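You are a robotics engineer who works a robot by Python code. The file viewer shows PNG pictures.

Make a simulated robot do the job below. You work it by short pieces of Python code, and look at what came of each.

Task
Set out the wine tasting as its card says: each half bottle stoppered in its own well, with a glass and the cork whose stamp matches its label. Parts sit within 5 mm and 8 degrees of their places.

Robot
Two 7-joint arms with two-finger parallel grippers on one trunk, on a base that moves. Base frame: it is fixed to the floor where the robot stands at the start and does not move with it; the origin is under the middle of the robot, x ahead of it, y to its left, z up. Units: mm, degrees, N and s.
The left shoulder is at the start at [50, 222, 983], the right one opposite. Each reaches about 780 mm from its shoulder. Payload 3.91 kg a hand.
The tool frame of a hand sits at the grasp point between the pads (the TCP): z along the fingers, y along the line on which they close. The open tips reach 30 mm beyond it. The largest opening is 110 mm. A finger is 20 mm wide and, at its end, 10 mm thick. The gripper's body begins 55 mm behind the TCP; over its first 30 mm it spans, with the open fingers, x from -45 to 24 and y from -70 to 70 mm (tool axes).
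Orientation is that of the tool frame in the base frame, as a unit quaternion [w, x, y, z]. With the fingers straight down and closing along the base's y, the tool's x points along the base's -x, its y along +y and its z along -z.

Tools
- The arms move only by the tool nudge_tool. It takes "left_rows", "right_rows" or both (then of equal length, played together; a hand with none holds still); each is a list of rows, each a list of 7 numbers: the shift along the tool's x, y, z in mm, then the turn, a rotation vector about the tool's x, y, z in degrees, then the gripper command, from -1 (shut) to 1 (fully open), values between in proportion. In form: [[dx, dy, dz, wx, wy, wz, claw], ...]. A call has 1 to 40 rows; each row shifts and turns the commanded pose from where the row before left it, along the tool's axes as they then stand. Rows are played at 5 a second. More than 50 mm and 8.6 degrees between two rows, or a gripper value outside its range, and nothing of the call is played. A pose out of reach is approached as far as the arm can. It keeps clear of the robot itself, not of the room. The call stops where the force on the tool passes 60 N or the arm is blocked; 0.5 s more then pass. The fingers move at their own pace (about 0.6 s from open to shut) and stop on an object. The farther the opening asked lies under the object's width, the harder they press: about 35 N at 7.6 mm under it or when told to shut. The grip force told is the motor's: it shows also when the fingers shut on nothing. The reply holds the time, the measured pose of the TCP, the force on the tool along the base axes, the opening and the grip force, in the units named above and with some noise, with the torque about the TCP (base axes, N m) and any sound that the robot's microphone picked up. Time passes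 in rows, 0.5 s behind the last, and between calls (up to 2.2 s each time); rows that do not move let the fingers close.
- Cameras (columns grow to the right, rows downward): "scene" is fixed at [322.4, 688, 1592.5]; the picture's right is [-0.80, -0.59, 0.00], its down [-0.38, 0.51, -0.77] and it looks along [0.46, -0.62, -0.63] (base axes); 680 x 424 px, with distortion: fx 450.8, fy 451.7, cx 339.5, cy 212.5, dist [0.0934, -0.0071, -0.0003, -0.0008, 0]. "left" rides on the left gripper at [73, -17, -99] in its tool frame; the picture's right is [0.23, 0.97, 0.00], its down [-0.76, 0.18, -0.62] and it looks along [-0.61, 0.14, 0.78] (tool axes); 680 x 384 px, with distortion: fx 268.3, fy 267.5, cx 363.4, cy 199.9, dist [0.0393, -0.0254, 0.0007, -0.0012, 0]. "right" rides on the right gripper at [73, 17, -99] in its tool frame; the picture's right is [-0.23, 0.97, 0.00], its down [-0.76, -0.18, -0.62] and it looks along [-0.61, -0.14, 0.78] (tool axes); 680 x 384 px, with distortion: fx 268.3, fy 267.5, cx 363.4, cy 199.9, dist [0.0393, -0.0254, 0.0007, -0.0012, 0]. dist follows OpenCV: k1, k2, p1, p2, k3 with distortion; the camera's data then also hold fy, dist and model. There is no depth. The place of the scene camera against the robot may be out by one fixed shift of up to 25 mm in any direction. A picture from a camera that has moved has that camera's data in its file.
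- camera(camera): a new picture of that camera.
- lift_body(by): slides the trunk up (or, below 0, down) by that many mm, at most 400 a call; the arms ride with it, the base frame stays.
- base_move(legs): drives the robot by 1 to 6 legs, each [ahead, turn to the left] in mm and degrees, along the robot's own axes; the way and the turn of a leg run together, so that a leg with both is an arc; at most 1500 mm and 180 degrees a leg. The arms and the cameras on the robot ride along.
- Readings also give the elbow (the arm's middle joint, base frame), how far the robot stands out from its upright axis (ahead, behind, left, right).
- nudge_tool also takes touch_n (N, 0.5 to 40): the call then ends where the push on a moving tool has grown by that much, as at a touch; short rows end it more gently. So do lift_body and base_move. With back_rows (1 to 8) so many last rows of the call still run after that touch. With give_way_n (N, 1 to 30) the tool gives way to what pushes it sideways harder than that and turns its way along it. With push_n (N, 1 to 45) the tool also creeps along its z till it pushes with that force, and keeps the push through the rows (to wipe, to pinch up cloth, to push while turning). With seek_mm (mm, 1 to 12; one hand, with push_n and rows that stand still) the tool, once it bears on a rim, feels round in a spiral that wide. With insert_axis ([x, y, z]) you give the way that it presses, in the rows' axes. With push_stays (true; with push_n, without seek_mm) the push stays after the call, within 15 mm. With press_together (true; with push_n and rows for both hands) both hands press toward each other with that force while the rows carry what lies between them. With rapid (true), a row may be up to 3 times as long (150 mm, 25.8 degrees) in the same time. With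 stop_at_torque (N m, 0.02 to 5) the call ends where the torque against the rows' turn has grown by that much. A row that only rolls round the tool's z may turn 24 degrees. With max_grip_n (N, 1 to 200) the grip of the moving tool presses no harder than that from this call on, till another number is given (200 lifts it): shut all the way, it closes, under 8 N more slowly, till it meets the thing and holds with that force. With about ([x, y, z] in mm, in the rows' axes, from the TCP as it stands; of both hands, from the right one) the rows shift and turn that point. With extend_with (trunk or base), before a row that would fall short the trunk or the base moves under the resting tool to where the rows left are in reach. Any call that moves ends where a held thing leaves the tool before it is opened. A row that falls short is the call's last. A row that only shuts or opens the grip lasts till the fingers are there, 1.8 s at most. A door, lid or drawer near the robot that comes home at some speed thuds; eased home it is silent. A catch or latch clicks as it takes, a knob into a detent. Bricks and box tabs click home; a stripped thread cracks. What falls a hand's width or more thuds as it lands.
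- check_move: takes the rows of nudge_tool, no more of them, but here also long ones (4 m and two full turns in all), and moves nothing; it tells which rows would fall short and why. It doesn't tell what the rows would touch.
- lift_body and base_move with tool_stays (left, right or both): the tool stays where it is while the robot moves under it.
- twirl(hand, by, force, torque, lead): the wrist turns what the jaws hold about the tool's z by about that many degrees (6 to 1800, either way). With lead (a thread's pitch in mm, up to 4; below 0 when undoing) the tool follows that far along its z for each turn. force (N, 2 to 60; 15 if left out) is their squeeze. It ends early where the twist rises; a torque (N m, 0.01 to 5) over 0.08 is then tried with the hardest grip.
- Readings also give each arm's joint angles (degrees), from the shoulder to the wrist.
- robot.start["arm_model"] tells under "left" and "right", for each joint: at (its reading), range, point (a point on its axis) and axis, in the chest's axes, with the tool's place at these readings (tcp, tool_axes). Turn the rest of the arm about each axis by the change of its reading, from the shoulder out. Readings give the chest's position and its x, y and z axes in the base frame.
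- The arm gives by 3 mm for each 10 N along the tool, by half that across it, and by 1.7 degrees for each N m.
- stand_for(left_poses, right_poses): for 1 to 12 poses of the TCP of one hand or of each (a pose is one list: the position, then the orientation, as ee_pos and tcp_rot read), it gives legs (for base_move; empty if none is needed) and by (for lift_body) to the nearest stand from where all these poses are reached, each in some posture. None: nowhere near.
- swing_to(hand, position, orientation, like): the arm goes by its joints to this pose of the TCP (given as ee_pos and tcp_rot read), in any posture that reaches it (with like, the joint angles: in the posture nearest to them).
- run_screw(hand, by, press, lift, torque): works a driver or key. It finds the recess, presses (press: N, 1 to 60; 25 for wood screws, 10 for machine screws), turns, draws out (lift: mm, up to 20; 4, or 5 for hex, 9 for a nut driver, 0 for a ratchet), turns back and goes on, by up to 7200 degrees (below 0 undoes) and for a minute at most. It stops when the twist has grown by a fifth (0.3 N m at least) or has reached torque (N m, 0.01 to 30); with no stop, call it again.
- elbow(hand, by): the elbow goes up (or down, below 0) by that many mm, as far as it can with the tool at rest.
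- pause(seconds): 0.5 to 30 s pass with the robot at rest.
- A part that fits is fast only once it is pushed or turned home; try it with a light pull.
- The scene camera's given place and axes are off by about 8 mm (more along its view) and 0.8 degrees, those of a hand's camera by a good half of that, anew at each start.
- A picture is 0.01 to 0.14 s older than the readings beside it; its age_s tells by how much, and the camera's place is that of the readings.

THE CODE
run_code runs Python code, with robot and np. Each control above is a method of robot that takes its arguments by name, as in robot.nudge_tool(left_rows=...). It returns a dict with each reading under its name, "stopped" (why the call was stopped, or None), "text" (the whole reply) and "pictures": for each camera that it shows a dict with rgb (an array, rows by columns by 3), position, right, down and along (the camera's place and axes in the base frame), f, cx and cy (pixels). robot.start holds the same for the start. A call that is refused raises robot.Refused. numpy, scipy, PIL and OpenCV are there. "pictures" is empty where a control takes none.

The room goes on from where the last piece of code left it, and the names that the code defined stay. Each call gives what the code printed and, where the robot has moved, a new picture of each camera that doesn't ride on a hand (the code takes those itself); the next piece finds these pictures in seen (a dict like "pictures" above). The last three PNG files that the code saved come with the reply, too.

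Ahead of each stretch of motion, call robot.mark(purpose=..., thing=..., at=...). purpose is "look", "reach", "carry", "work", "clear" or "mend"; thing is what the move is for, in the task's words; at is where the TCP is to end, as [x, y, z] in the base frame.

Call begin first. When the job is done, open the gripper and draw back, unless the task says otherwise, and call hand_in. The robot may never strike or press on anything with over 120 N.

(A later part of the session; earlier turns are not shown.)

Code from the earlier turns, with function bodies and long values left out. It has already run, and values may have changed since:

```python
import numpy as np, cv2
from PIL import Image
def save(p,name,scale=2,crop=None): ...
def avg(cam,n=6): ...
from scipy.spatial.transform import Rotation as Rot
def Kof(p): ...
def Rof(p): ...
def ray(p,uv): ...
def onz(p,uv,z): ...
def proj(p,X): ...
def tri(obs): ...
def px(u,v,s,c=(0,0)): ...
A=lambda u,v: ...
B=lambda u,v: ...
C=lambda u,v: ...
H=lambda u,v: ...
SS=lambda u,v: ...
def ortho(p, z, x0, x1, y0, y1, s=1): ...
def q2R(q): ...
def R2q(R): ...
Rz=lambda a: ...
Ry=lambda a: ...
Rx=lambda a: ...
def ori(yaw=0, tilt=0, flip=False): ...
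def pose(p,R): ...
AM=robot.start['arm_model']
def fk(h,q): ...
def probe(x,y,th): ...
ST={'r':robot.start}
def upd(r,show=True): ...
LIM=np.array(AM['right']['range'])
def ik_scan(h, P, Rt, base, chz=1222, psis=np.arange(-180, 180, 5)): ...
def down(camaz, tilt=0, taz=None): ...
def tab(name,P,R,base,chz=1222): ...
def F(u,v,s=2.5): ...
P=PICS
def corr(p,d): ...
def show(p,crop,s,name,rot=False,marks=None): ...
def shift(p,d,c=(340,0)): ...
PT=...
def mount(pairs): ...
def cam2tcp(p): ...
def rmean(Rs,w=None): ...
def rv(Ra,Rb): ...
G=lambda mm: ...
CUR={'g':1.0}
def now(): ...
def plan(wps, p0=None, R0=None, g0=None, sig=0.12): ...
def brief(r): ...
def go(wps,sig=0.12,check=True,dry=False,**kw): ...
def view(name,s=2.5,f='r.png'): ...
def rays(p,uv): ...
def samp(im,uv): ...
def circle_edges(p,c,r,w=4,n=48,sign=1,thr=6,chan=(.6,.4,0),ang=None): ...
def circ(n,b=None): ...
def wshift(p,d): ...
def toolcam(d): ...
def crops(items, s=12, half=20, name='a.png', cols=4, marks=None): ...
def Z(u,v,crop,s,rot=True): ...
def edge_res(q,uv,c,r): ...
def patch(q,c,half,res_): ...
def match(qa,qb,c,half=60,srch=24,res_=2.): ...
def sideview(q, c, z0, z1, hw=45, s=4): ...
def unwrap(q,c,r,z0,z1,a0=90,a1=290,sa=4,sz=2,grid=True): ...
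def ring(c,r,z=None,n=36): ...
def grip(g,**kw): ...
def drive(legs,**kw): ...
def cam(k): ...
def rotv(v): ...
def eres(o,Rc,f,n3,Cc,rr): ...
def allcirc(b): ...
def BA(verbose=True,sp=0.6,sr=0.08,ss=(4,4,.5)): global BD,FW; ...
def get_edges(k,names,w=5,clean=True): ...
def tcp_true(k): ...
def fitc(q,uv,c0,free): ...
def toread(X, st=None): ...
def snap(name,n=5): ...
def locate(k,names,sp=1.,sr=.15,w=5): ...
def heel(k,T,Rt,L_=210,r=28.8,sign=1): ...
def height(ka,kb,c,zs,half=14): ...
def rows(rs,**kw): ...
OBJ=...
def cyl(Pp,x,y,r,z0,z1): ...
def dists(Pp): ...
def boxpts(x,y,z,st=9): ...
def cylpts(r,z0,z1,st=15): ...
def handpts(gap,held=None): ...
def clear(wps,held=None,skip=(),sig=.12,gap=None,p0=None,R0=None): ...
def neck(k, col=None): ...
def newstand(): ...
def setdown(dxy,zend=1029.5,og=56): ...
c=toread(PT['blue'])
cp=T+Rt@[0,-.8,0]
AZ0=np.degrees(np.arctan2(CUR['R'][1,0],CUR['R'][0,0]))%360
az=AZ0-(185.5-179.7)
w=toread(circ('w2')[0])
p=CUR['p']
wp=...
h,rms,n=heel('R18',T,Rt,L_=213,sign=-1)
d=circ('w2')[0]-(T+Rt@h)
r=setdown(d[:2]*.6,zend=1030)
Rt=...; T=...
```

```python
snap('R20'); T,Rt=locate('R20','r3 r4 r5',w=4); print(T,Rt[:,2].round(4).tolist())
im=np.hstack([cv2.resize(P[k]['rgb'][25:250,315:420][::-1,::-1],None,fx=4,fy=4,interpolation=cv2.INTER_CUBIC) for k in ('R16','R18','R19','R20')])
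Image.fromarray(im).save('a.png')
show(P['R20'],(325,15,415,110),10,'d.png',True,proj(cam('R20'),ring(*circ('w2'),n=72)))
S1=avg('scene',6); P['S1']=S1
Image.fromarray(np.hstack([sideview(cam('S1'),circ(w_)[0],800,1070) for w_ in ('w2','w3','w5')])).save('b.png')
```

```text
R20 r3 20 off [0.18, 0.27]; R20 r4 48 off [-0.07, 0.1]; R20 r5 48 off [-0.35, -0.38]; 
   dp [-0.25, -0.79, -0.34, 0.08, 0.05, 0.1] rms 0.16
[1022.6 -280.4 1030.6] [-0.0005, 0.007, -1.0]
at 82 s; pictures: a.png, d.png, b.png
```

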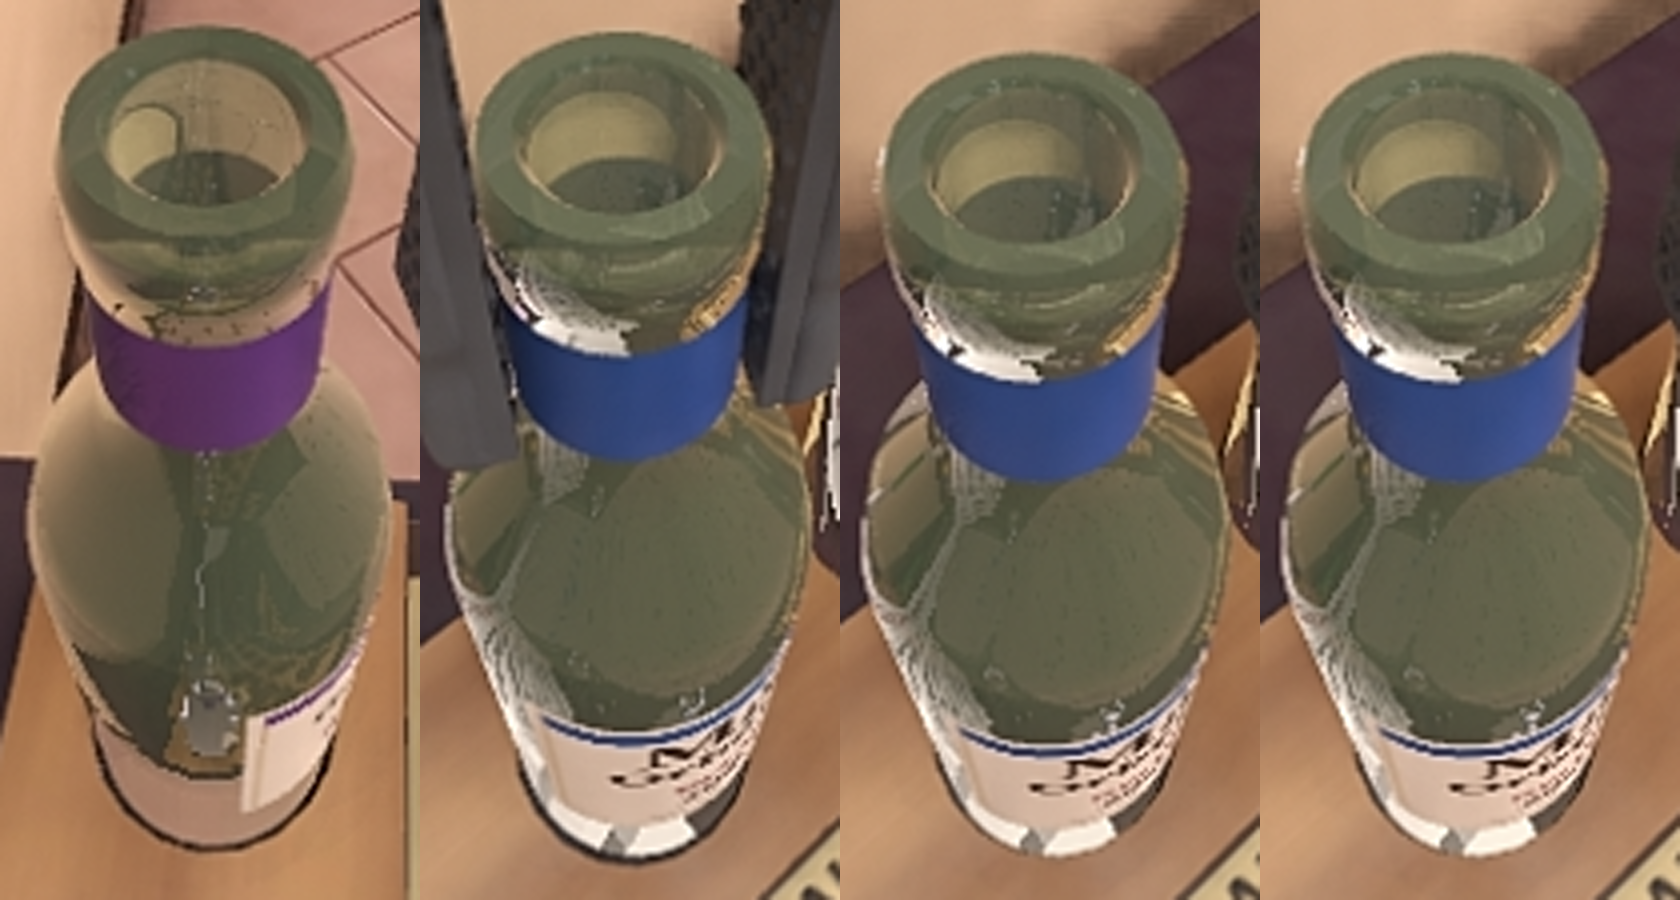

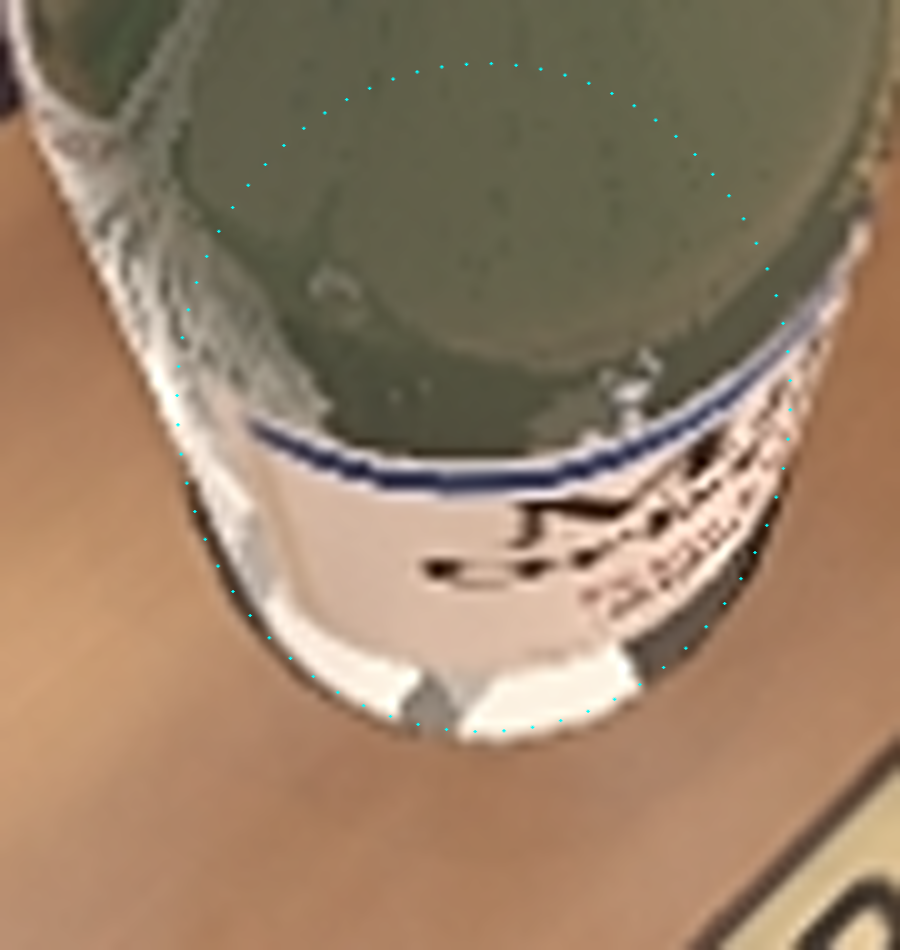

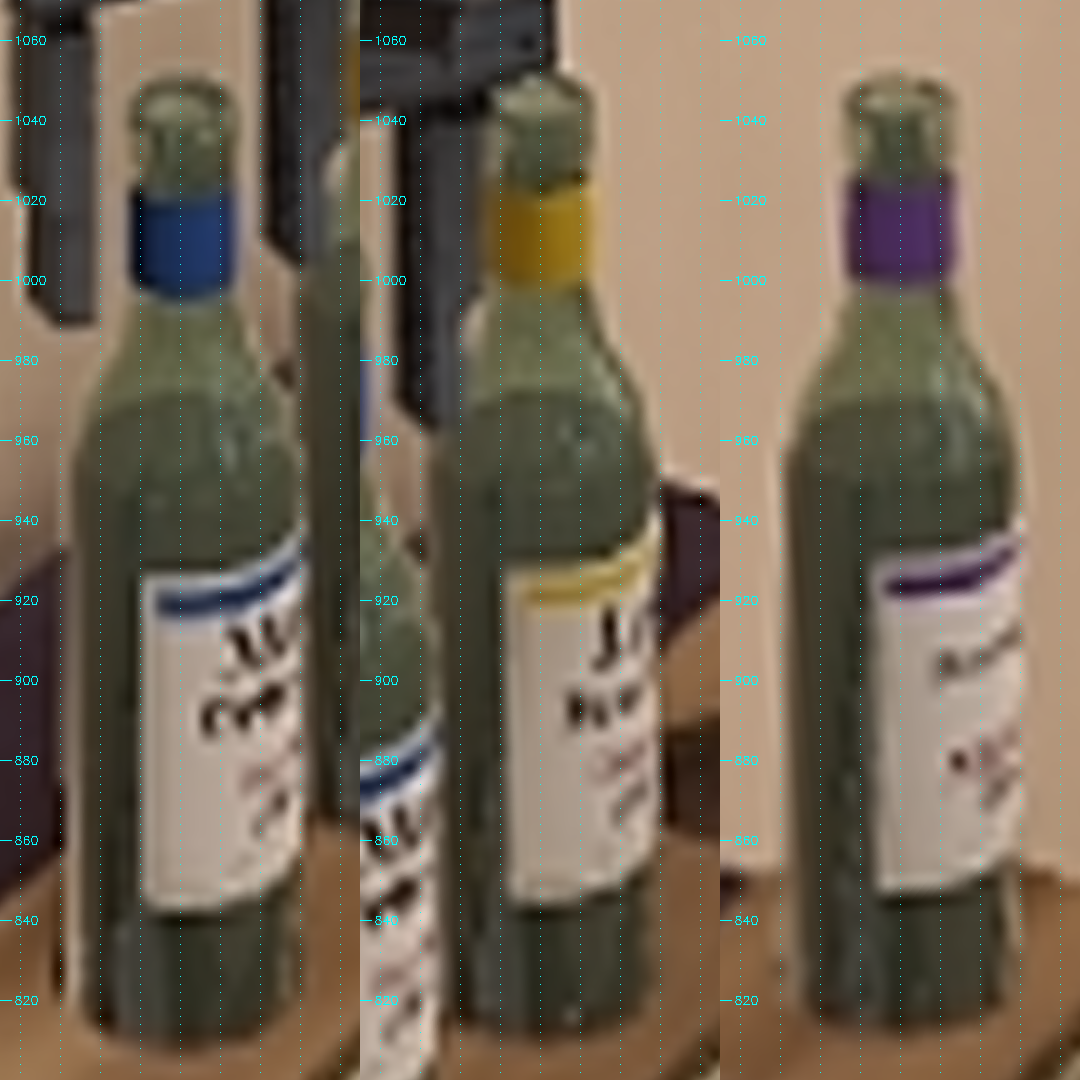

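```python
OBJ['blue'][1:3]=[1021.0,-278.2]
def fkfast(q):
    return fk('right',q)
def sim(q0,Pp,Rr,base,chz,W=None,kn=0,qref=None,sub=2,lam=0.):
    Rb=Rz(base[2]); o=np.array([base[0],base[1],chz]); q=np.array(q0,float); out=[q.copy()]
    p0,R0,_,_=fk('right',q); off=p0-Rb.T@(Pp[0]-o); W=np.ones(7) if W is None else W
    for i in range(1,len(Pp)):
        for s in range(1,sub+1):
            pt=Rb.T@(Pp[i-1]+(Pp[i]-Pp[i-1])*s/sub-o)+off; Rt=Rb.T@Rr[i-1]@rotv(rv(Rr[i-1],Rr[i])*s/sub)
            for it in range(2):
                p,Rm,pts,ax=fk('right',q); J=np.r_[np.cross(ax,p-pts).T/1000,ax.T]
                e=np.r_[(pt-p)/1000,Rot.from_matrix(Rt@Rm.T).as_rotvec()]
                Jp=(J/W).T@np.linalg.inv((J/W)@J.T+1e-7*np.eye(6)); dq=Jp@e
                if kn and it==0: dq+=(np.eye(7)-Jp@J)@(kn*qref(q))
                q=q+np.degrees(dq)
        out.append(q.copy())
    return np.array(out)
LOG=[ # q0, start pose, waypoints, base, q1
([-6.8,133.6,38.2,88.8,-43.3,111.5,-153.8],((670,-327,1363),down(180)),[((622,-455,1115),down(150),None,180)],(339,0,0),[36.7,113.2,-33.9,117.1,-71.4,86.1,-137.4]),
([36.7,113.2,-33.9,117.1,-71.4,86.1,-137.4],((622,-455,1115),down(150)),[((705,-518,1072),None,None,150),((705,-518,1011),None,None,90)],(339,0,0),[21.7,85.3,-21.4,92.5,-94.3,90.7,-146.1]),
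([21.5,85.7,-21.4,92.5,-93.9,90.3,-146.2],((705,-518,1011),down(150)),[((705,-518,1055),None,None,80),((865,-445,1075),down(135),None,130)],(339,0,0),[74.6,49.7,-50.0,60.1,-113.9,108.5,-131.9]),
([54.8,123.6,-73.5,83.8,-69.6,78.8,-136.1],((865,-446,1075),down(135)),[((1023,-379,1068),None,None,130),((1023,-379,1045),None,None,50)],(338,0,38.1),[52.1,81.0,-34.3,43.3,-107.0,98.1,-138.3]),
([48.8,81.2,-34.8,43.3,-104.5,95.2,-138.1],((1022,-380,1031),down(135)),[((985,-343,1034),None,None,110),((1040,-209,1005),down(187),None,150)],(338,0,38.1),[53.6,67.9,-37.9,57.8,-110.5,97.9,-166.9]),
([65.6,58.5,-32.2,55.0,-123.1,110.8,-106.5],((1019,-125,1071),down(160)),[((930,-320,1072),down(140),None,150),((930,-450,1072),down(125),None,150),((1022,-580,1066),down(109.3),None,130),((1022,-580,1047),None,None,45)],(329,-362,69.2),[54.8,126.3,-88.3,70.1,-60.6,72.8,-100.7]),
([55.9,125.1,-91.2,70.0,-60.3,70.4,-100.3],((1022,-579,1031),down(109.3)),[((1003,-525,1050),None,None,110),((900,-380,1078),down(125),None,200),((641,92,1076),down(160),None,210),((641,92,1009),None,None,85)],(329,-362,69.2),[79.4,24.4,-77.2,72.9,-101.6,95.4,-43.8]),
([79.6,24.7,-77.2,73.3,-101.6,95.6,-43.6],((642,92,1011),down(160)),[((642,92,1060),None,None,90),((655,70,1172),None,None,140),((830,-120,1172),None,None,160),((998,-255,1090),down(154),None,150),((1023,-280,1066),None,None,80),((1023,-280,1045),None,None,45)],(329,-362,69.2),[91.5,94.1,-88.8,77.8,-90.5,92.2,-100.9])]
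for q0,(p0,R0),wp,b,q1 in LOG:
    _,Pp,Rr=plan(wp,p0=np.array(p0,float),R0=R0); Q=sim(q0,Pp,Rr,b,1223); print(Q[-1].round(),np.array(q1).round())
```

```text
[   6.   64.   32.  117. -100.  134. -133.] [  37.  113.  -34.  117.  -71.   86. -137.]
[  21.   86.  -21.   92.  -94.   90. -146.] [  22.   85.  -21.   92.  -94.   91. -146.]
[  69.   45.  -35.   60. -126.  114. -136.] [  75.   50.  -50.   60. -114.  108. -132.]
[  53.   81.  -37.   43. -106.   98. -139.] [  52.   81.  -34.   43. -107.   98. -138.]
[  53.   68.  -38.   58. -111.   98. -166.] [  54.   68.  -38.   58. -110.   98. -167.]
[  50.  126.  -89.   69.  -56.   70. -103.] [  55.  126.  -88.   70.  -61.   73. -101.]
[  65.   18.  -52.   74. -123.  109.  -49.] [  79.   24.  -77.   73. -102.   95.  -44.]
[  76.   94.  -75.   77.  -89.   91. -101.] [  92.   94.  -89.   78.  -90.   92. -101.]
at 82 s; pictures: none, as the robot has not moved
```

```python
_AX=[np.array(a)/np.linalg.norm(a) for a in AM['right']['axis']]; _PN=np.array(AM['right']['point']); _AT=np.array(AM['right']['at']); _TA=np.array(AM['right']['tool_axes']).T
_fk=fk
def fk(h,q):
    if h!='right': return _fk(h,q)
    Rm=np.eye(3); t=np.zeros(3); pts=np.zeros((7,3)); axs=np.zeros((7,3))
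    for i in range(7):
        pts[i]=Rm@_PN[i]+t; axs[i]=Rm@_AX[i]; Ri=rotv(_AX[i]*(q[i]-_AT[i])); t=Rm@(_PN[i]-Ri@_PN[i])+t; Rm=Rm@Ri
    return Rm@np.array(AM['right']['tcp'])+t,Rm@_TA,pts,axs
def push(m): return lambda q:np.radians(np.maximum(0,m-(q-LIM[:,0]))-np.maximum(0,m-(LIM[:,1]-q)))
PL=[plan(wp,p0=np.array(p0,float),R0=R0) for q0,(p0,R0),wp,b,q1 in LOG]
for m in (10,15,20,30):
    for kn in (.05,.15,.4,1.):
        es=[]
        for (q0,_,_,b,q1),(_,Pp,Rr) in zip(LOG,PL):
            Q=sim(q0,Pp,Rr,b,1223,kn=kn,qref=push(m)); es.append(np.linalg.norm(fk('right',Q[-1])[2][3]-fk('right',q1)[2][3]))
        print(m,kn,np.array(es).round())
```

```text
10 0.05 [221.   1.  25.   1.   0.  12.  60.   5.]
10 0.15 [207.   1.  22.   1.   0.  10.  47.   4.]
10 0.4 [17.  1. 13.  1.  0.  7. 30.  3.]
10 1.0 [16.  1.  1.  1.  1.  2. 13.  4.]
15 0.05 [220.   1.  24.   1.   0.  11.  57.   4.]
15 0.15 [ 6.  1. 18.  1.  0.  7. 39.  3.]
15 0.4 [10.  1.  6.  1.  1.  2. 15.  4.]
15 1.0 [ 6.  1. 14.  1.  2. 14.  5.  8.]
20 0.05 [218.   1.  23.   1.   0.   9.  53.   4.]
20 0.15 [19.  1. 14.  2.  1.  4. 29.  3.]
20 0.4 [ 2.  2.  3.  2.  3. 11.  1.  7.]
20 1.0 [22.  2. 27.  3.  6. 34. 24. 14.]
30 0.05 [216.   1.  20.   2.   2.   6.  45.   3.]
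30 0.15 [13.  1.  7.  2.  5.  7. 11.  5.]
30 0.4 [18.  1. 18.  4. 12. 33. 35. 11.]
30 1.0 [27.  5. 52.  7. 23. 58. 63. 10.]
at 82 s; pictures: none, as the robot has not moved
```

```python
def basenow():
    r=ST['r']; ax=np.array(r['chest axes']); c=r['chest position']; return (c[0],c[1],np.degrees(np.arctan2(ax[0][1],ax[0][0]))),c[2]
print(basenow(),ST['r']['robot x, y, heading'])
def armclear(Q,base,chz,skip=()):
    Rb=Rz(base[2]); o=np.array([base[0],base[1],chz]); best={}
    for i,q in enumerate(Q):
        pts=fk('right',q)[2]@Rb.T+o; S,E,W=pts[1],pts[3],pts[5]; t=np.linspace(0,1,14)[:,None]
        X=np.vstack([S+(E-S)*t,E+(W-E)*t,E]); rad=np.r_[[55]*14,[50]*14,62]
        for n,d in dists(X).items():
            v=(d-rad).min()
            if n not in skip and (n not in best or v<best[n][0]): best[n]=(round(float(v)),i)
    print('   arm',{n:v for n,v in best.items() if v[0]<60},'q end',Q[-1].round(),'elbow',E.round(),'margin',np.minimum(Q-LIM[:,0],LIM[:,1]-Q).min(0).round()); return min(v[0] for v in best.values())
_clear=clear
def clear(wps,held=None,skip=(),sig=.12,gap=None,p0=None,R0=None,q0=None,base=None):
    a=_clear(wps,held,skip,sig,gap,p0,R0); _,Pp,Rr=plan(wps,sig=sig,p0=p0,R0=R0); b,chz=basenow() if base is None else base
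    global QS
    QS=sim(ST['r']['right_joint angles'] if q0 is None else q0,Pp,Rr,b,chz,kn=.4,qref=push(20))
    return min(a,armclear(QS,b,chz)-10)
def carrypose(Pw,Rw,bend):
    # pose now that rides to (Pw,Rw) when the base ends at bend
    b,_=basenow(); Rm=Rz(b[2]-bend[2]); return Rm@(np.array(Pw,float)-[bend[0],bend[1],0])+[b[0],b[1],0],Rm@Rw
def endpose(legs,b=None):
    x,y,a=basenow()[0] if b is None else b
    for d,t in legs:
        am=np.radians(a+t/2); c=d*np.sinc(np.radians(t)/2/np.pi); x+=c*np.cos(am); y+=c*np.sin(am); a+=t
    return (x,y,a)
legs=[[100,29],[264,-23]]; be=endpose(legs); print(be)
c=PT['red']; pp,RR=carrypose((c[0],c[1]-10,1085),down(170),be); print(pp)
robot.mark(purpose='reach',thing='half bottle with the red band',at=[c[0],c[1],1011])
wp=[((975,-256,1050),None,None,110),(pp,RR,None,210)]
if clear(wp,sig=.16)>7:
    go(wp,sig=.16); drive(legs); newstand(); snap('R21'); view('R21')
```

```text
((329.7, -362.3, np.float64(69.34671494225636)), 1222.0) [330.0, -359.0, 69.2]
(np.float64(354.72947806776085), np.float64(-2.100052026934236), np.float64(75.34671494225636))
[ 639.7  -15.8 1085. ]
16 rows; clearance {'yel': (37, 0), 'blue': (13, 1)}
   arm {} q end [ 95.  43. -87. 104. -84.  96. -33.] elbow [ 813. -246. 1245.] margin [75. 52. 57. 31. 74. 19. 71.]
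t 86.4 stop: None | pos [639.2, -17.4, 1082.9] F [-0.4, -0.1, -0.6] T [0.01, -0.02, 0.01] gap 55.5 0.0
   q [95.3, 43.2, -86.5, 104.7, -84.1, 96.1, -32.9] elbow [811.4, -245.1, 1241.1] base [330.0, -359.0, 69.2] chest [329.3, -361.2, 1218.7]
   > right joints allow a turn about the tool's z of: [200.0, -140.0]
   err [-0.2 -2.2 -2.1] [0.29, -0.01, -0.22]
t 90.0 stop: None | pos [635.3, 370.2, 1082.8] F [0.3, -0.1, 0.0] T [0.01, -0.03, 0.0] gap 55.5 0.1
   q [95.3, 43.2, -86.4, 104.5, -84.2, 96.1, -33.0] elbow [826.9, 160.9, 1242.9] base [358.6, -3.2, 74.7] chest [356.7, -1.8, 1219.3]
   now [ 634.4  370.3 1082.7] camaz 169.5 z [-0.002, -0.0052, -1.0]
at 90 s; pictures: scene, r.png
```

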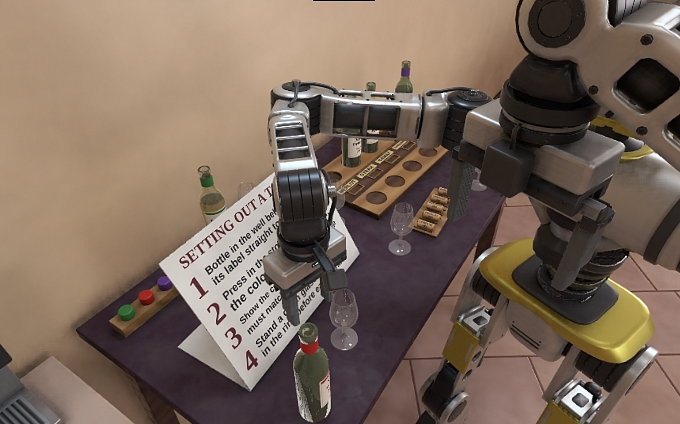

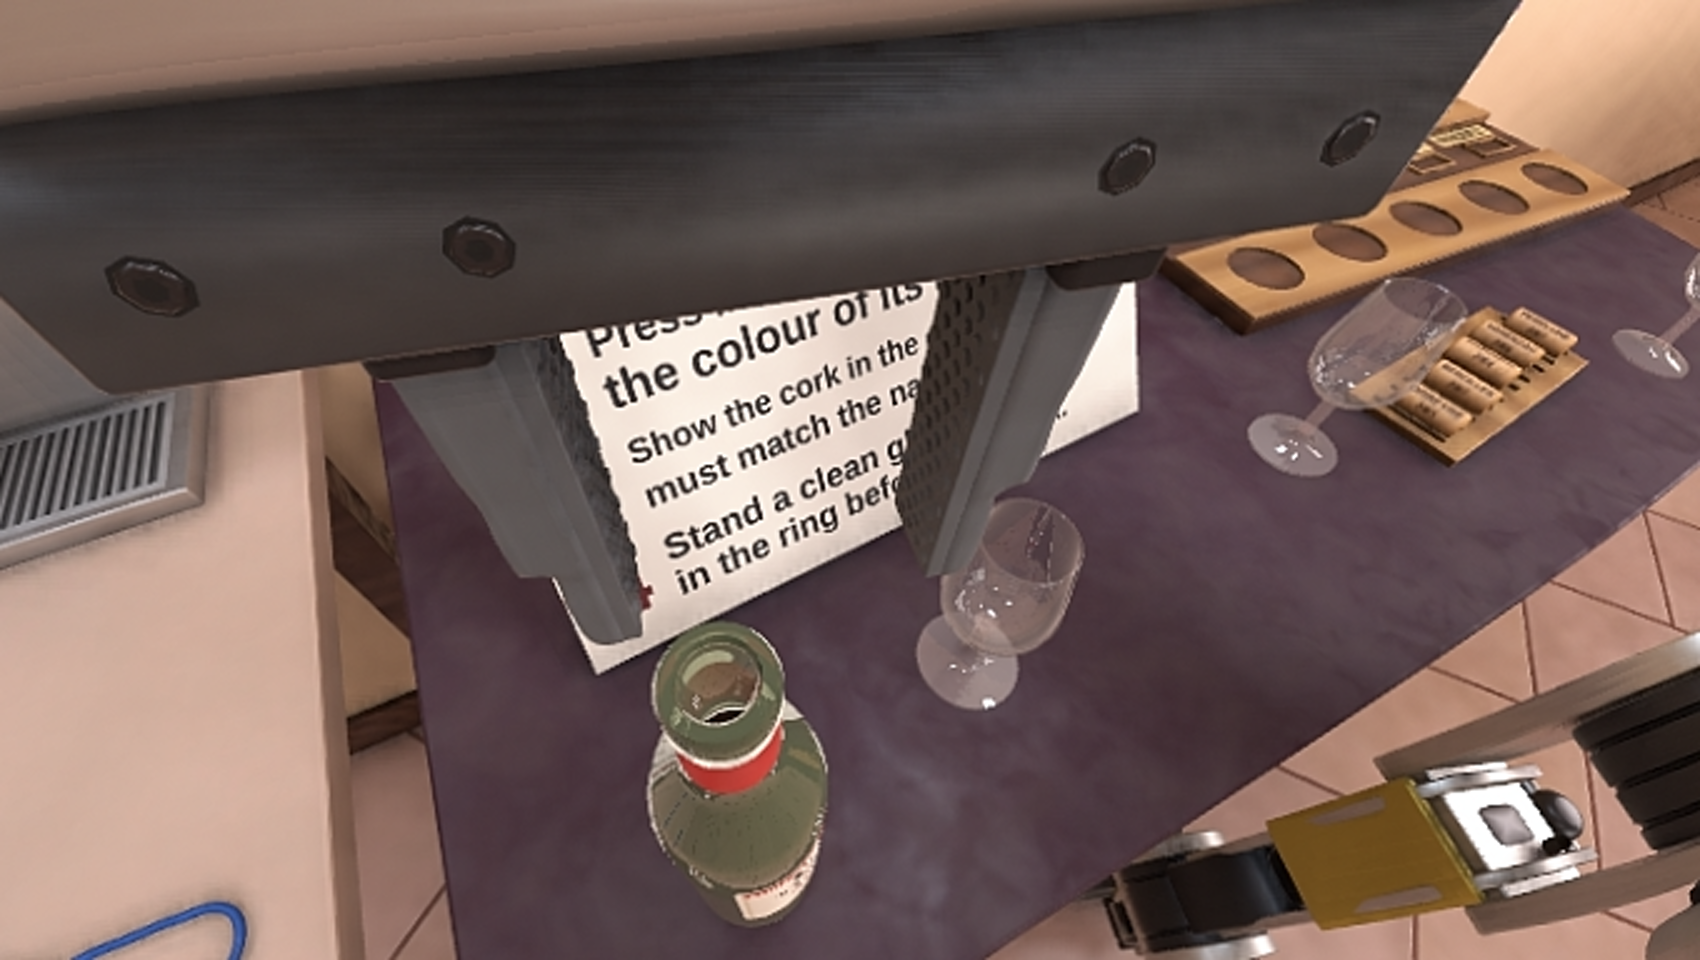

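```python
T,Rt=locate('R21','r1 r2 r3 r4 r5',w=9); print(T)
print(tri([(cam('R4'),F(771,429)),(cam('R3'),F(755,399)),(cam('R2'),F(1066,704)),(cam('R1'),F(897,351))]))
c=onz(cam('R21'),F(719,685),1025); print(c,PT['red'])
Image.fromarray(unwrap(cam('R21'),c,29.1,825,935,110,250,sa=5,sz=5)).save('b.png')
c=c+(CUR['p']-T)
wp=[((c[0],c[1],1066),down(170),None,60),((c[0],c[1],1011.5),None,None,80)]
if clear(wp)>7:
    go(wp); snap('R22')
    im=np.hstack([cv2.resize(P[k]['rgb'][25:250,315:420][::-1,::-1],None,fx=5,fy=5,interpolation=cv2.INTER_CUBIC) for k in ('R7','R22')])
    Image.fromarray(im).save('a.png')
```

```text
R21 r1 42 off [0.17, -1.4]; R21 r2 38 off [0.29, -2.1]; R21 r3 40 off [0.31, -2.52]; R21 r4 37 off [0.57, -3.45]; R21 r5 39 off [0.54, -4.27]; 
   dp [0.04, -0.18, 0.14, 0.09, -0.02, 0.02] rms 0.11
[ 634.   370.1 1082.8]
(array([ 704., -517., 1025.]), [array([-0.6,  0.1]), array([ 0.5, -1.3]), array([-0.4,  0.2]), array([-0. ,  0.3])])
[ 625.6  387.8 1025. ] [ 626.8  384.9 1022.7]
9 rows; clearance {'red': (10, 4)}
   arm {} q end [ 89.  40. -91. 101. -92.  88. -34.] elbow [ 818.  173. 1213.] margin [ 75.  63.  56.  40.  72.  19. 138.]
t 92.1 stop: None | pos [624.5, 389.1, 1011.7] F [0.0, -0.8, 0.9] T [0.01, 0.03, 0.04] gap 55.5 0.0
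   q [87.9, 39.8, -90.4, 101.3, -92.1, 88.8, -33.8] elbow [817.9, 177.9, 1207.5] base [358.7, -2.7, 74.7] chest [356.5, -1.5, 1219.3]
   > right joints allow a turn about the tool's z of: [200.0, -130.0]
   err [-1.4  0.4  0.2] [-0.02, -0.29, -0.0]
at 92 s; pictures: scene, b.png, a.png
```

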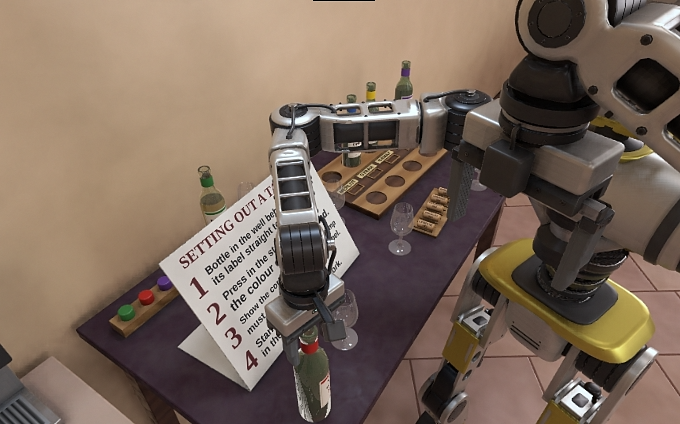

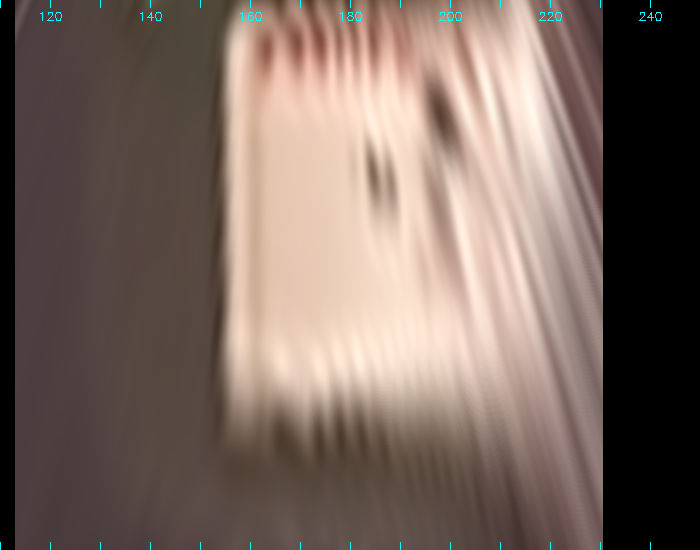

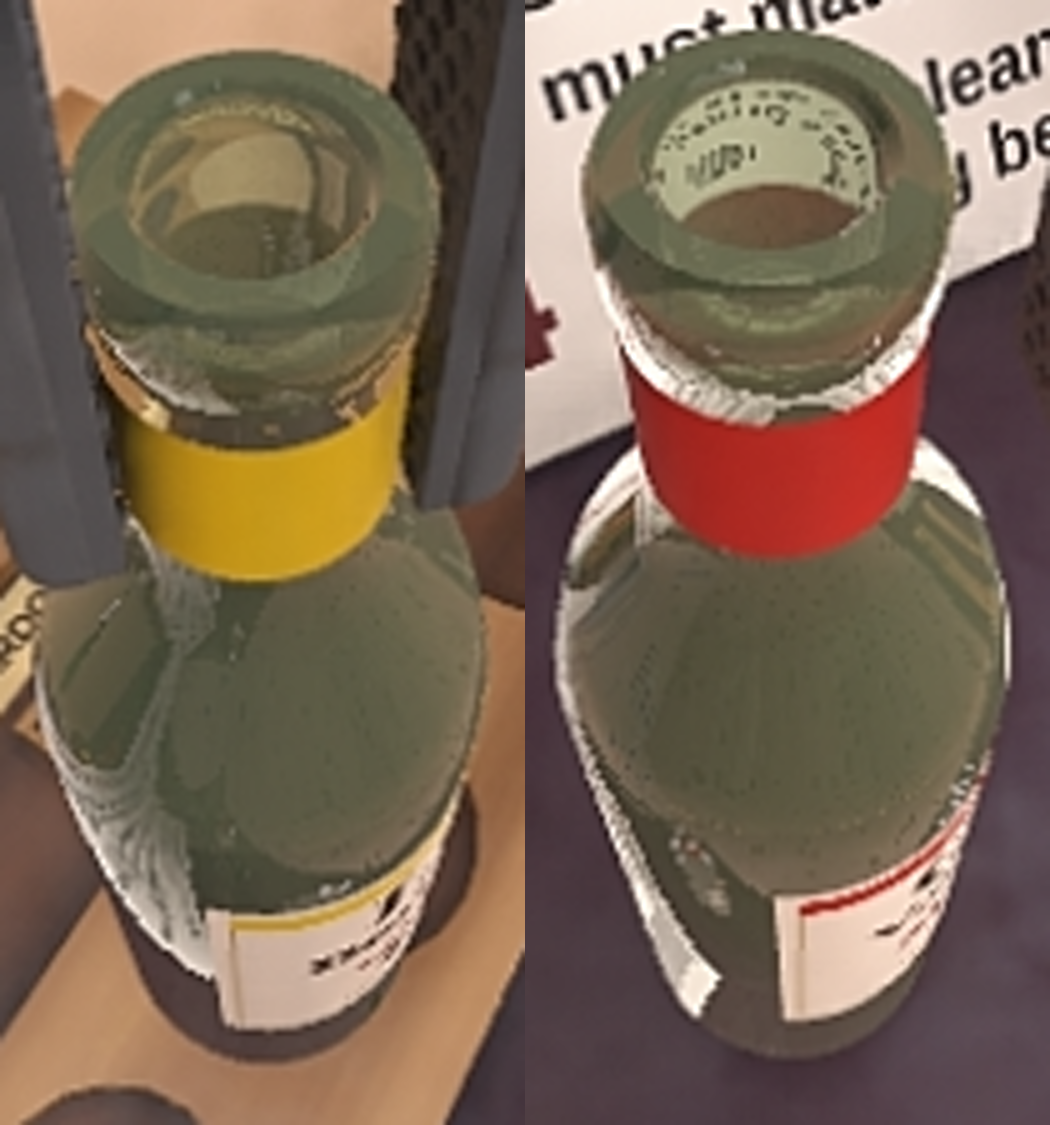

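```python
rows([[-2,1.,0,0,0,0,G(45)],[0,0,0,0,0,0,-1]])
AZ0=np.degrees(np.arctan2(CUR['R'][1,0],CUR['R'][0,0]))%360; az=AZ0-(227.5-179.7); print(az)
w=toread(circ('w1')[0]); p=CUR['p']; OBJ.pop('red')
wp=[((p[0],p[1],1060),None,None,90),((640,365,1175),None,None,140),((790,120,1178),down(150),None,170),((840,-50,1178),down(135),None,150),((w[0]-22,w[1]+20,1100),down(az),None,150),((w[0],w[1],1068),None,None,80),((w[0],w[1],1048),None,None,45)]
print(clear(wp,'b',gap=28,skip=('top',),sig=.16)); go(wp,sig=.16,dry=True)
```

```text
t 93.3 stop: None | pos [628.3, 388.2, 1011.4] F [-1.2, -1.0, 0.1] T [0.02, 0.05, 0.02] gap 28.3 35.4
   q [87.8, 40.1, -90.3, 101.0, -91.9, 88.8, -34.6] elbow [818.0, 171.5, 1209.1] base [358.7, -2.7, 74.7] chest [356.4, -1.6, 1219.3]
   > right joints allow a turn about the tool's z of: [200.0, -130.0]
122.25848496513495
37 rows; clearance {'g1': (34, 10), 'g4': (0, 26), 'blue': (42, 36), 'card': (26, 20)}
   arm {} q end [  88.  136.  -87.   82.  -89.   92. -101.] elbow [ 746. -263. 1228.] margin [ 43.   3.  57.  13.  72. -17.  71.]
0
37 rows: right hand would fall short: row 16, 17, 18, 19, 20, 21, 22, 23, 24, 25, 26, 27, 28, 29, 30, 31 (row 16: joint 6 at its end (1 is at the shoulder); short by 9.0 mm and 1.0 degrees; another posture of the arm reaches the last pose; with extend_with the robot looks for a place from which the rows are in reach)
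at 93 s; pictures: scene
```

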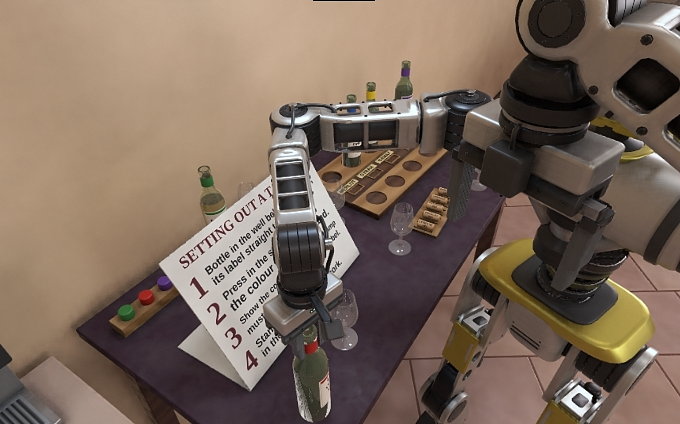

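```python
wp1=[((p[0],p[1],1060),None,None,90),((650,375,1168),down(165),None,140)]
print(clear(wp1,'b',gap=28,skip=('top',),sig=.16)); go(wp1,sig=.16,dry=True); q1=QS[-1]
b,chz=basenow()
for turn in (-35,-42):
    Rm=Rz(turn); o=np.array([b[0],b[1],0]); p1=Rm@(np.array([650,375,1168.])-o)+o; R1=Rm@down(165); print(p1)
    X=np.vstack([handpts(28,'b')@(Rz(t)@down(165)).T+Rz(t)@(np.array([650,375,1168.])-o)+o for t in np.linspace(0,turn,15)]); print({n:round(d.min()) for n,d in dists(X).items() if d.min()<60})
    wp=[((850,-20,1168),down(125),None,150),((975,-135,1160),down(az),None,150),((w[0],w[1],1080),None,None,110),((w[0],w[1],1048),None,None,50)]
    print(clear(wp,'b',gap=28,skip=('top',),sig=.16,p0=p1,R0=R1,q0=q1,base=((b[0],b[1],b[2]+turn),chz)))
    # the same rows, played from the present heading, test the reach
    print(robot.check_move(right_rows=plan(wp1,sig=.16)[0]+plan(wp,sig=.16,p0=p1,R0=R1)[0])['text'])
```

```text
10 rows; clearance {}
   arm {} q end [108.  42. -88.  97. -75. 102. -33.] elbow [ 821.  154. 1292.] margin [ 62.  63.  57.  43.  72.  12. 137.]
82
10 rows: every row is in reach
[ 812.9  138.5 1168. ]
{'g1': 37, 'card': 17}
23 rows; clearance {'g4': (21, 10), 'blue': (42, 22), 'card': (3, 5)}
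   arm {} q end [ 115.   80. -116.   75.  -86.   90.  -88.] elbow [ 772. -322. 1240.] margin [46. 65. 31. 34. 77.  7. 84.]
3
every row is in reach
[ 826.6   81.8 1168. ]
{'g1': 37, 'card': 10}
21 rows; clearance {'g4': (21, 8), 'blue': (42, 20), 'card': (4, 3)}
   arm {} q end [ 107.   67. -112.   69.  -82.   87.  -89.] elbow [ 771. -318. 1251.] margin [51. 65. 35. 40. 82. 11. 83.]
4
every row is in reach
at 93 s; pictures: scene
```

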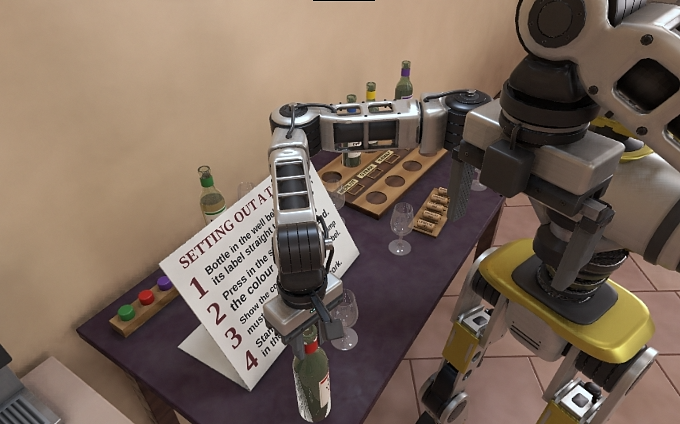

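```python
robot.mark(purpose='carry',thing='half bottle with the red band',at=[w[0],w[1],1031])
pl=np.array([632,345,1168.]); turn=-39
wp1=[((p[0],p[1],1065),None,None,90),(pl,down(165),None,140)]
a=clear(wp1,'b',gap=28,skip=('top',),sig=.16); q1=QS[-1]
Rm=Rz(turn); p1=Rm@(pl-o)+o; R1=Rm@down(165); print(p1)
wp=[((820,-45,1168),down(124),None,150),((965,-145,1162),down(az),None,150),((w[0],w[1],1085),None,None,110),((w[0],w[1],1048),None,None,50)]
a2=clear(wp,'b',gap=28,skip=('top',),sig=.16,p0=p1,R0=R1,q0=q1,base=((b[0],b[1],b[2]+turn),chz))
c=robot.check_move(right_rows=plan(wp1,sig=.16)[0]+plan(wp,sig=.16,p0=p1,R0=R1)[0])['text']; print(c)
if min(a,a2)>15 and c=='every row is in reach':
    go(wp1,sig=.16); drive([[0,turn]]); newstand()
    if clear(wp,'b',gap=28,skip=('top',),sig=.16)>12:
        go(wp,sig=.16); snap('R23'); view('R23')
        T,Rt=locate('R23','w1 r2 r3 r4',w=4); print('T',T,'heel',T+Rt@[0,0,213],'well',circ('w1')[0])
        show(P['R23'],(325,15,415,110),10,'d.png',True,proj(cam('R23'),ring(*circ('w1'),n=72)))
```

```text
11 rows; clearance {}
   arm {} q end [109.  44. -87. 105. -72. 102. -27.] elbow [ 827.  144. 1294.] margin [ 61.  63.  57.  39.  72.  12. 137.]
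[ 788.7   94.3 1168. ]
23 rows; clearance {'g4': (23, 10), 'blue': (42, 22), 'card': (33, 4)}
   arm {} q end [ 111.   73. -114.   72.  -83.   88.  -89.] elbow [ 772. -320. 1249.] margin [48. 67. 33. 28. 80.  7. 83.]
every row is in reach
t 96.0 stop: None | pos [631.8, 345.6, 1168.7] F [-0.6, 0.1, -6.3] T [-0.01, -0.06, 0.03] gap 28.3 34.9
   q [107.2, 44.0, -84.8, 105.6, -73.2, 103.0, -26.0] elbow [827.5, 151.2, 1287.3] base [358.7, -2.7, 74.7] chest [357.7, -0.4, 1218.1]
   > right joints allow a turn about the tool's z of: [200.0, -140.0]
   err [-0.2  0.6  0.9] [-0.16, -0.07, 0.25]
t 98.3 stop: None | pos [789.2, 94.9, 1167.5] F [-0.2, -0.6, -5.4] T [-0.02, 0.01, 0.0] gap 28.3 35.0
   q [107.2, 44.0, -84.7, 105.6, -73.2, 103.0, -26.0] elbow [816.7, -184.3, 1287.3] base [357.5, -2.2, 35.5] chest [357.6, -0.7, 1218.0]
   now [ 789.5   95.  1168.2] camaz 125.7 z [0.0003, -0.0016, -1.0]
23 rows; clearance {'g4': (23, 10), 'blue': (42, 22), 'card': (33, 4)}
   arm {} q end [ 110.   73. -113.   72.  -83.   88.  -89.] elbow [ 772. -321. 1246.] margin [49. 67. 34. 28. 80.  7. 83.]
t 104.0 stop: None | pos [1023.8, -180.0, 1049.3] F [0.1, -0.1, -5.2] T [0.01, -0.02, 0.0] gap 28.3 34.6
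   q [91.1, 74.0, -87.7, 72.6, -91.0, 93.2, -88.2] elbow [772.8, -325.7, 1222.5] base [357.5, -2.2, 35.5] chest [357.5, -1.7, 1220.9]
   > right joints allow a turn about the tool's z of: [260.0, -80.0]
   err [-0.4  0.2  1. ] [0.0, -0.27, 0.04]
R23 w1 23 off [-0.92, 1.05]; R23 r2 48 off [-0.91, 0.8]; R23 r3 48 off [-1.07, 0.85]; R23 r4 48 off [-1.12, 0.87]; 
   dp [0.52, -0.85, -0.13, -0.02, -0.06, 0.01] rms 0.16
T [1023.7 -180.5 1048.4] heel [1024.2 -181.   835.4] well [1023.3 -179.7  827.7]
at 104 s; pictures: scene, r.png, d.png
```

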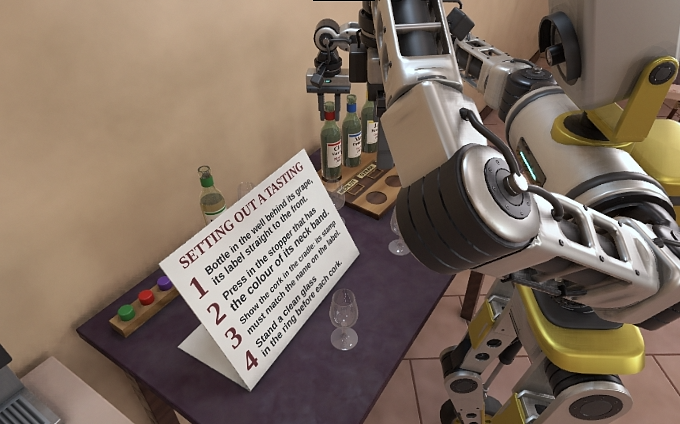

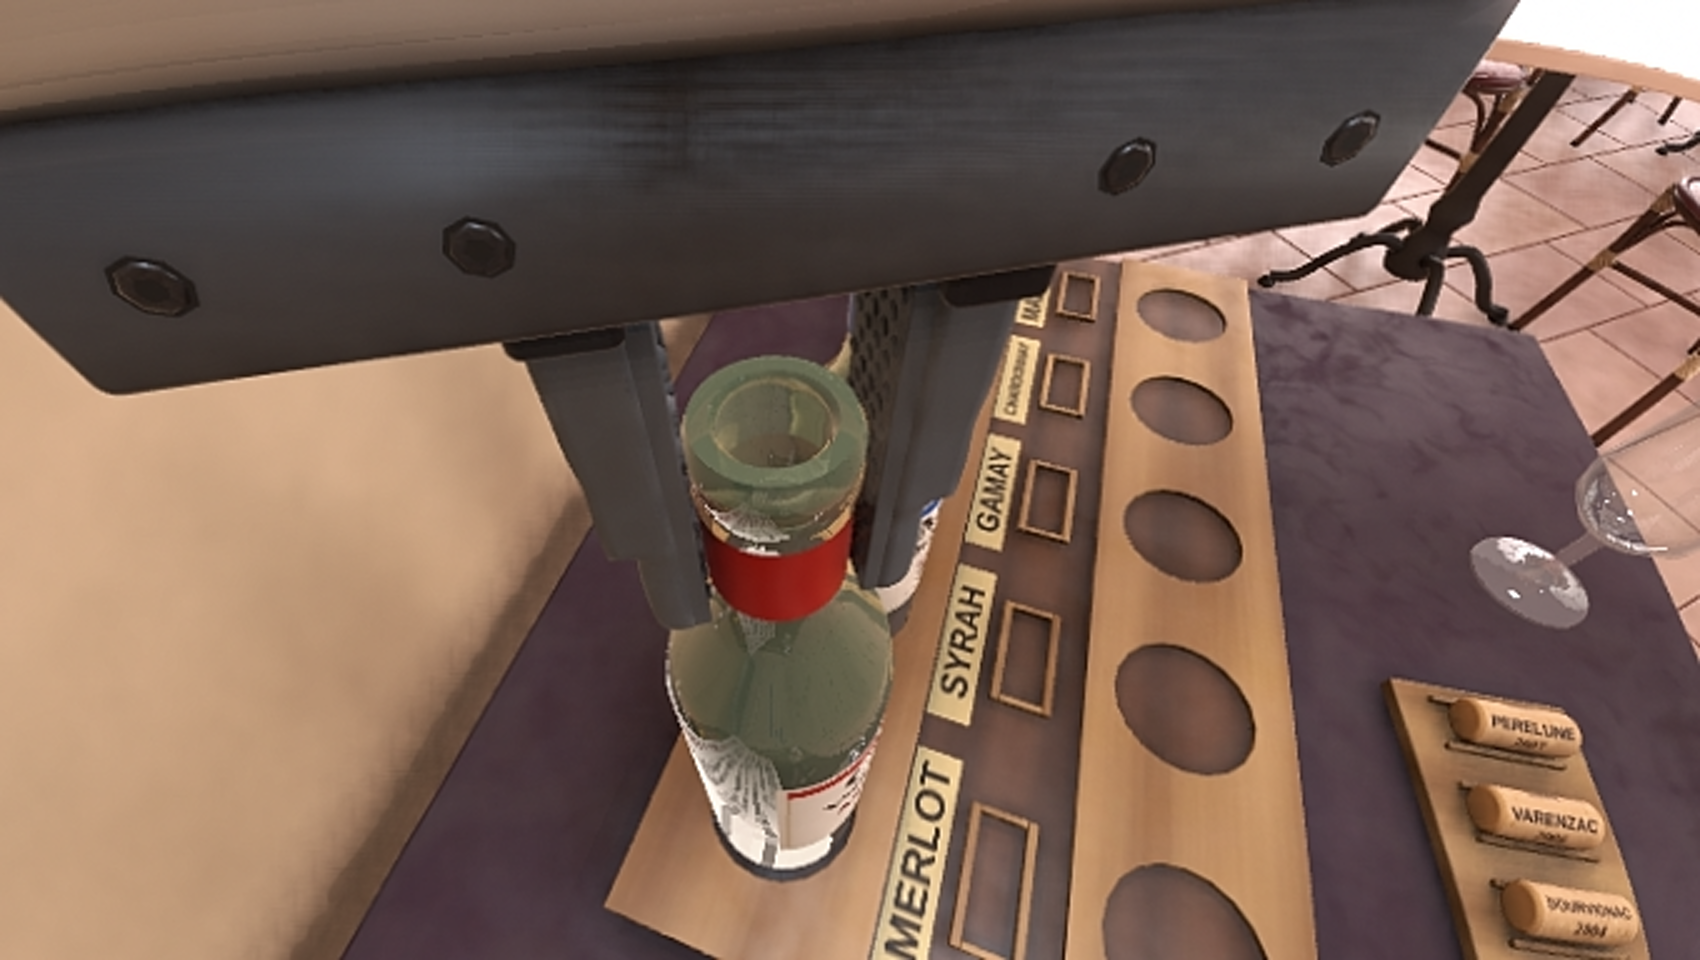

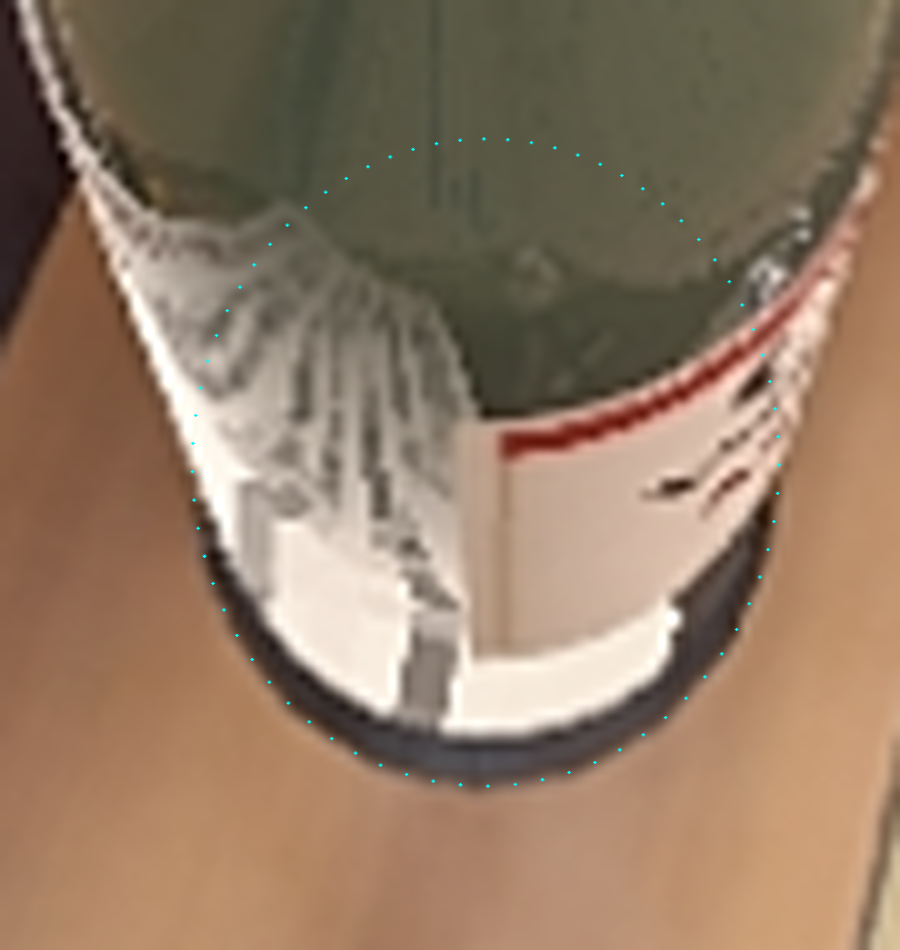

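```python
r=setdown((-.4,.5),zend=1030)
if r['right_ee_pos'][2]<1034:
    robot.mark(purpose='clear',thing='half bottle with the red band',at=[995,-135,1090])
    grip(G(56)); snap('R24'); OBJ['red']=['b',*circ('w1')[0][:2],818]
    T,Rt=locate('R24','r2 r3 r4',w=4)
    im=np.hstack([cv2.resize(P[k]['rgb'][25:250,315:420][::-1,::-1],None,fx=5,fy=5,interpolation=cv2.INTER_CUBIC) for k in ('R23','R24')])
    Image.fromarray(im).save('a.png')
    Image.fromarray(unwrap(cam('R24'),circ('w1')[0],29.1,845,955,70,230,sa=6,sz=3)).save('b.png')
```

```text
t 105.8 stop: None | pos [1022.1, -179.3, 1031.4] F [-1.1, -0.1, -0.6] T [-0.05, 0.09, 0.03] gap 28.3 34.6
   q [88.9, 74.1, -88.2, 72.9, -90.8, 90.6, -88.0] elbow [771.7, -323.0, 1219.9] base [357.5, -2.2, 35.5] chest [357.1, -1.6, 1221.0]
   > right joints allow a turn about the tool's z of: [260.0, -80.0]
   err [-0.2  0.1  1.6] [0.02, -0.16, -0.04]
t 107.5 stop: None | pos [1023.3, -178.2, 1031.0] F [-0.1, 0.6, 0.1] T [0.0, -0.02, 0.02] gap 55.7 0.1
   q [88.7, 74.1, -88.2, 72.7, -90.8, 90.5, -88.1] elbow [769.9, -323.9, 1220.2] base [357.5, -2.2, 35.5] chest [358.6, -2.1, 1220.6]
   > left_mean force: [0.01, 0.16, 0.0]
   > right_mean force: [-0.01, -0.05, -0.72]
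   > right joints allow a turn about the tool's z of: [260.0, -80.0]
   d [ 0.2 -0.4  0.4] [-0.02, -0.11, 0.03]
R24 r2 48 off [-0.51, 0.2]; R24 r3 48 off [-0.65, -0.0]; R24 r4 48 off [-0.98, -0.53]; 
   dp [-0.08, -0.63, -0.24, 0.07, -0.02, 0.09] rms 0.13
at 108 s; pictures: scene, a.png, b.png
```

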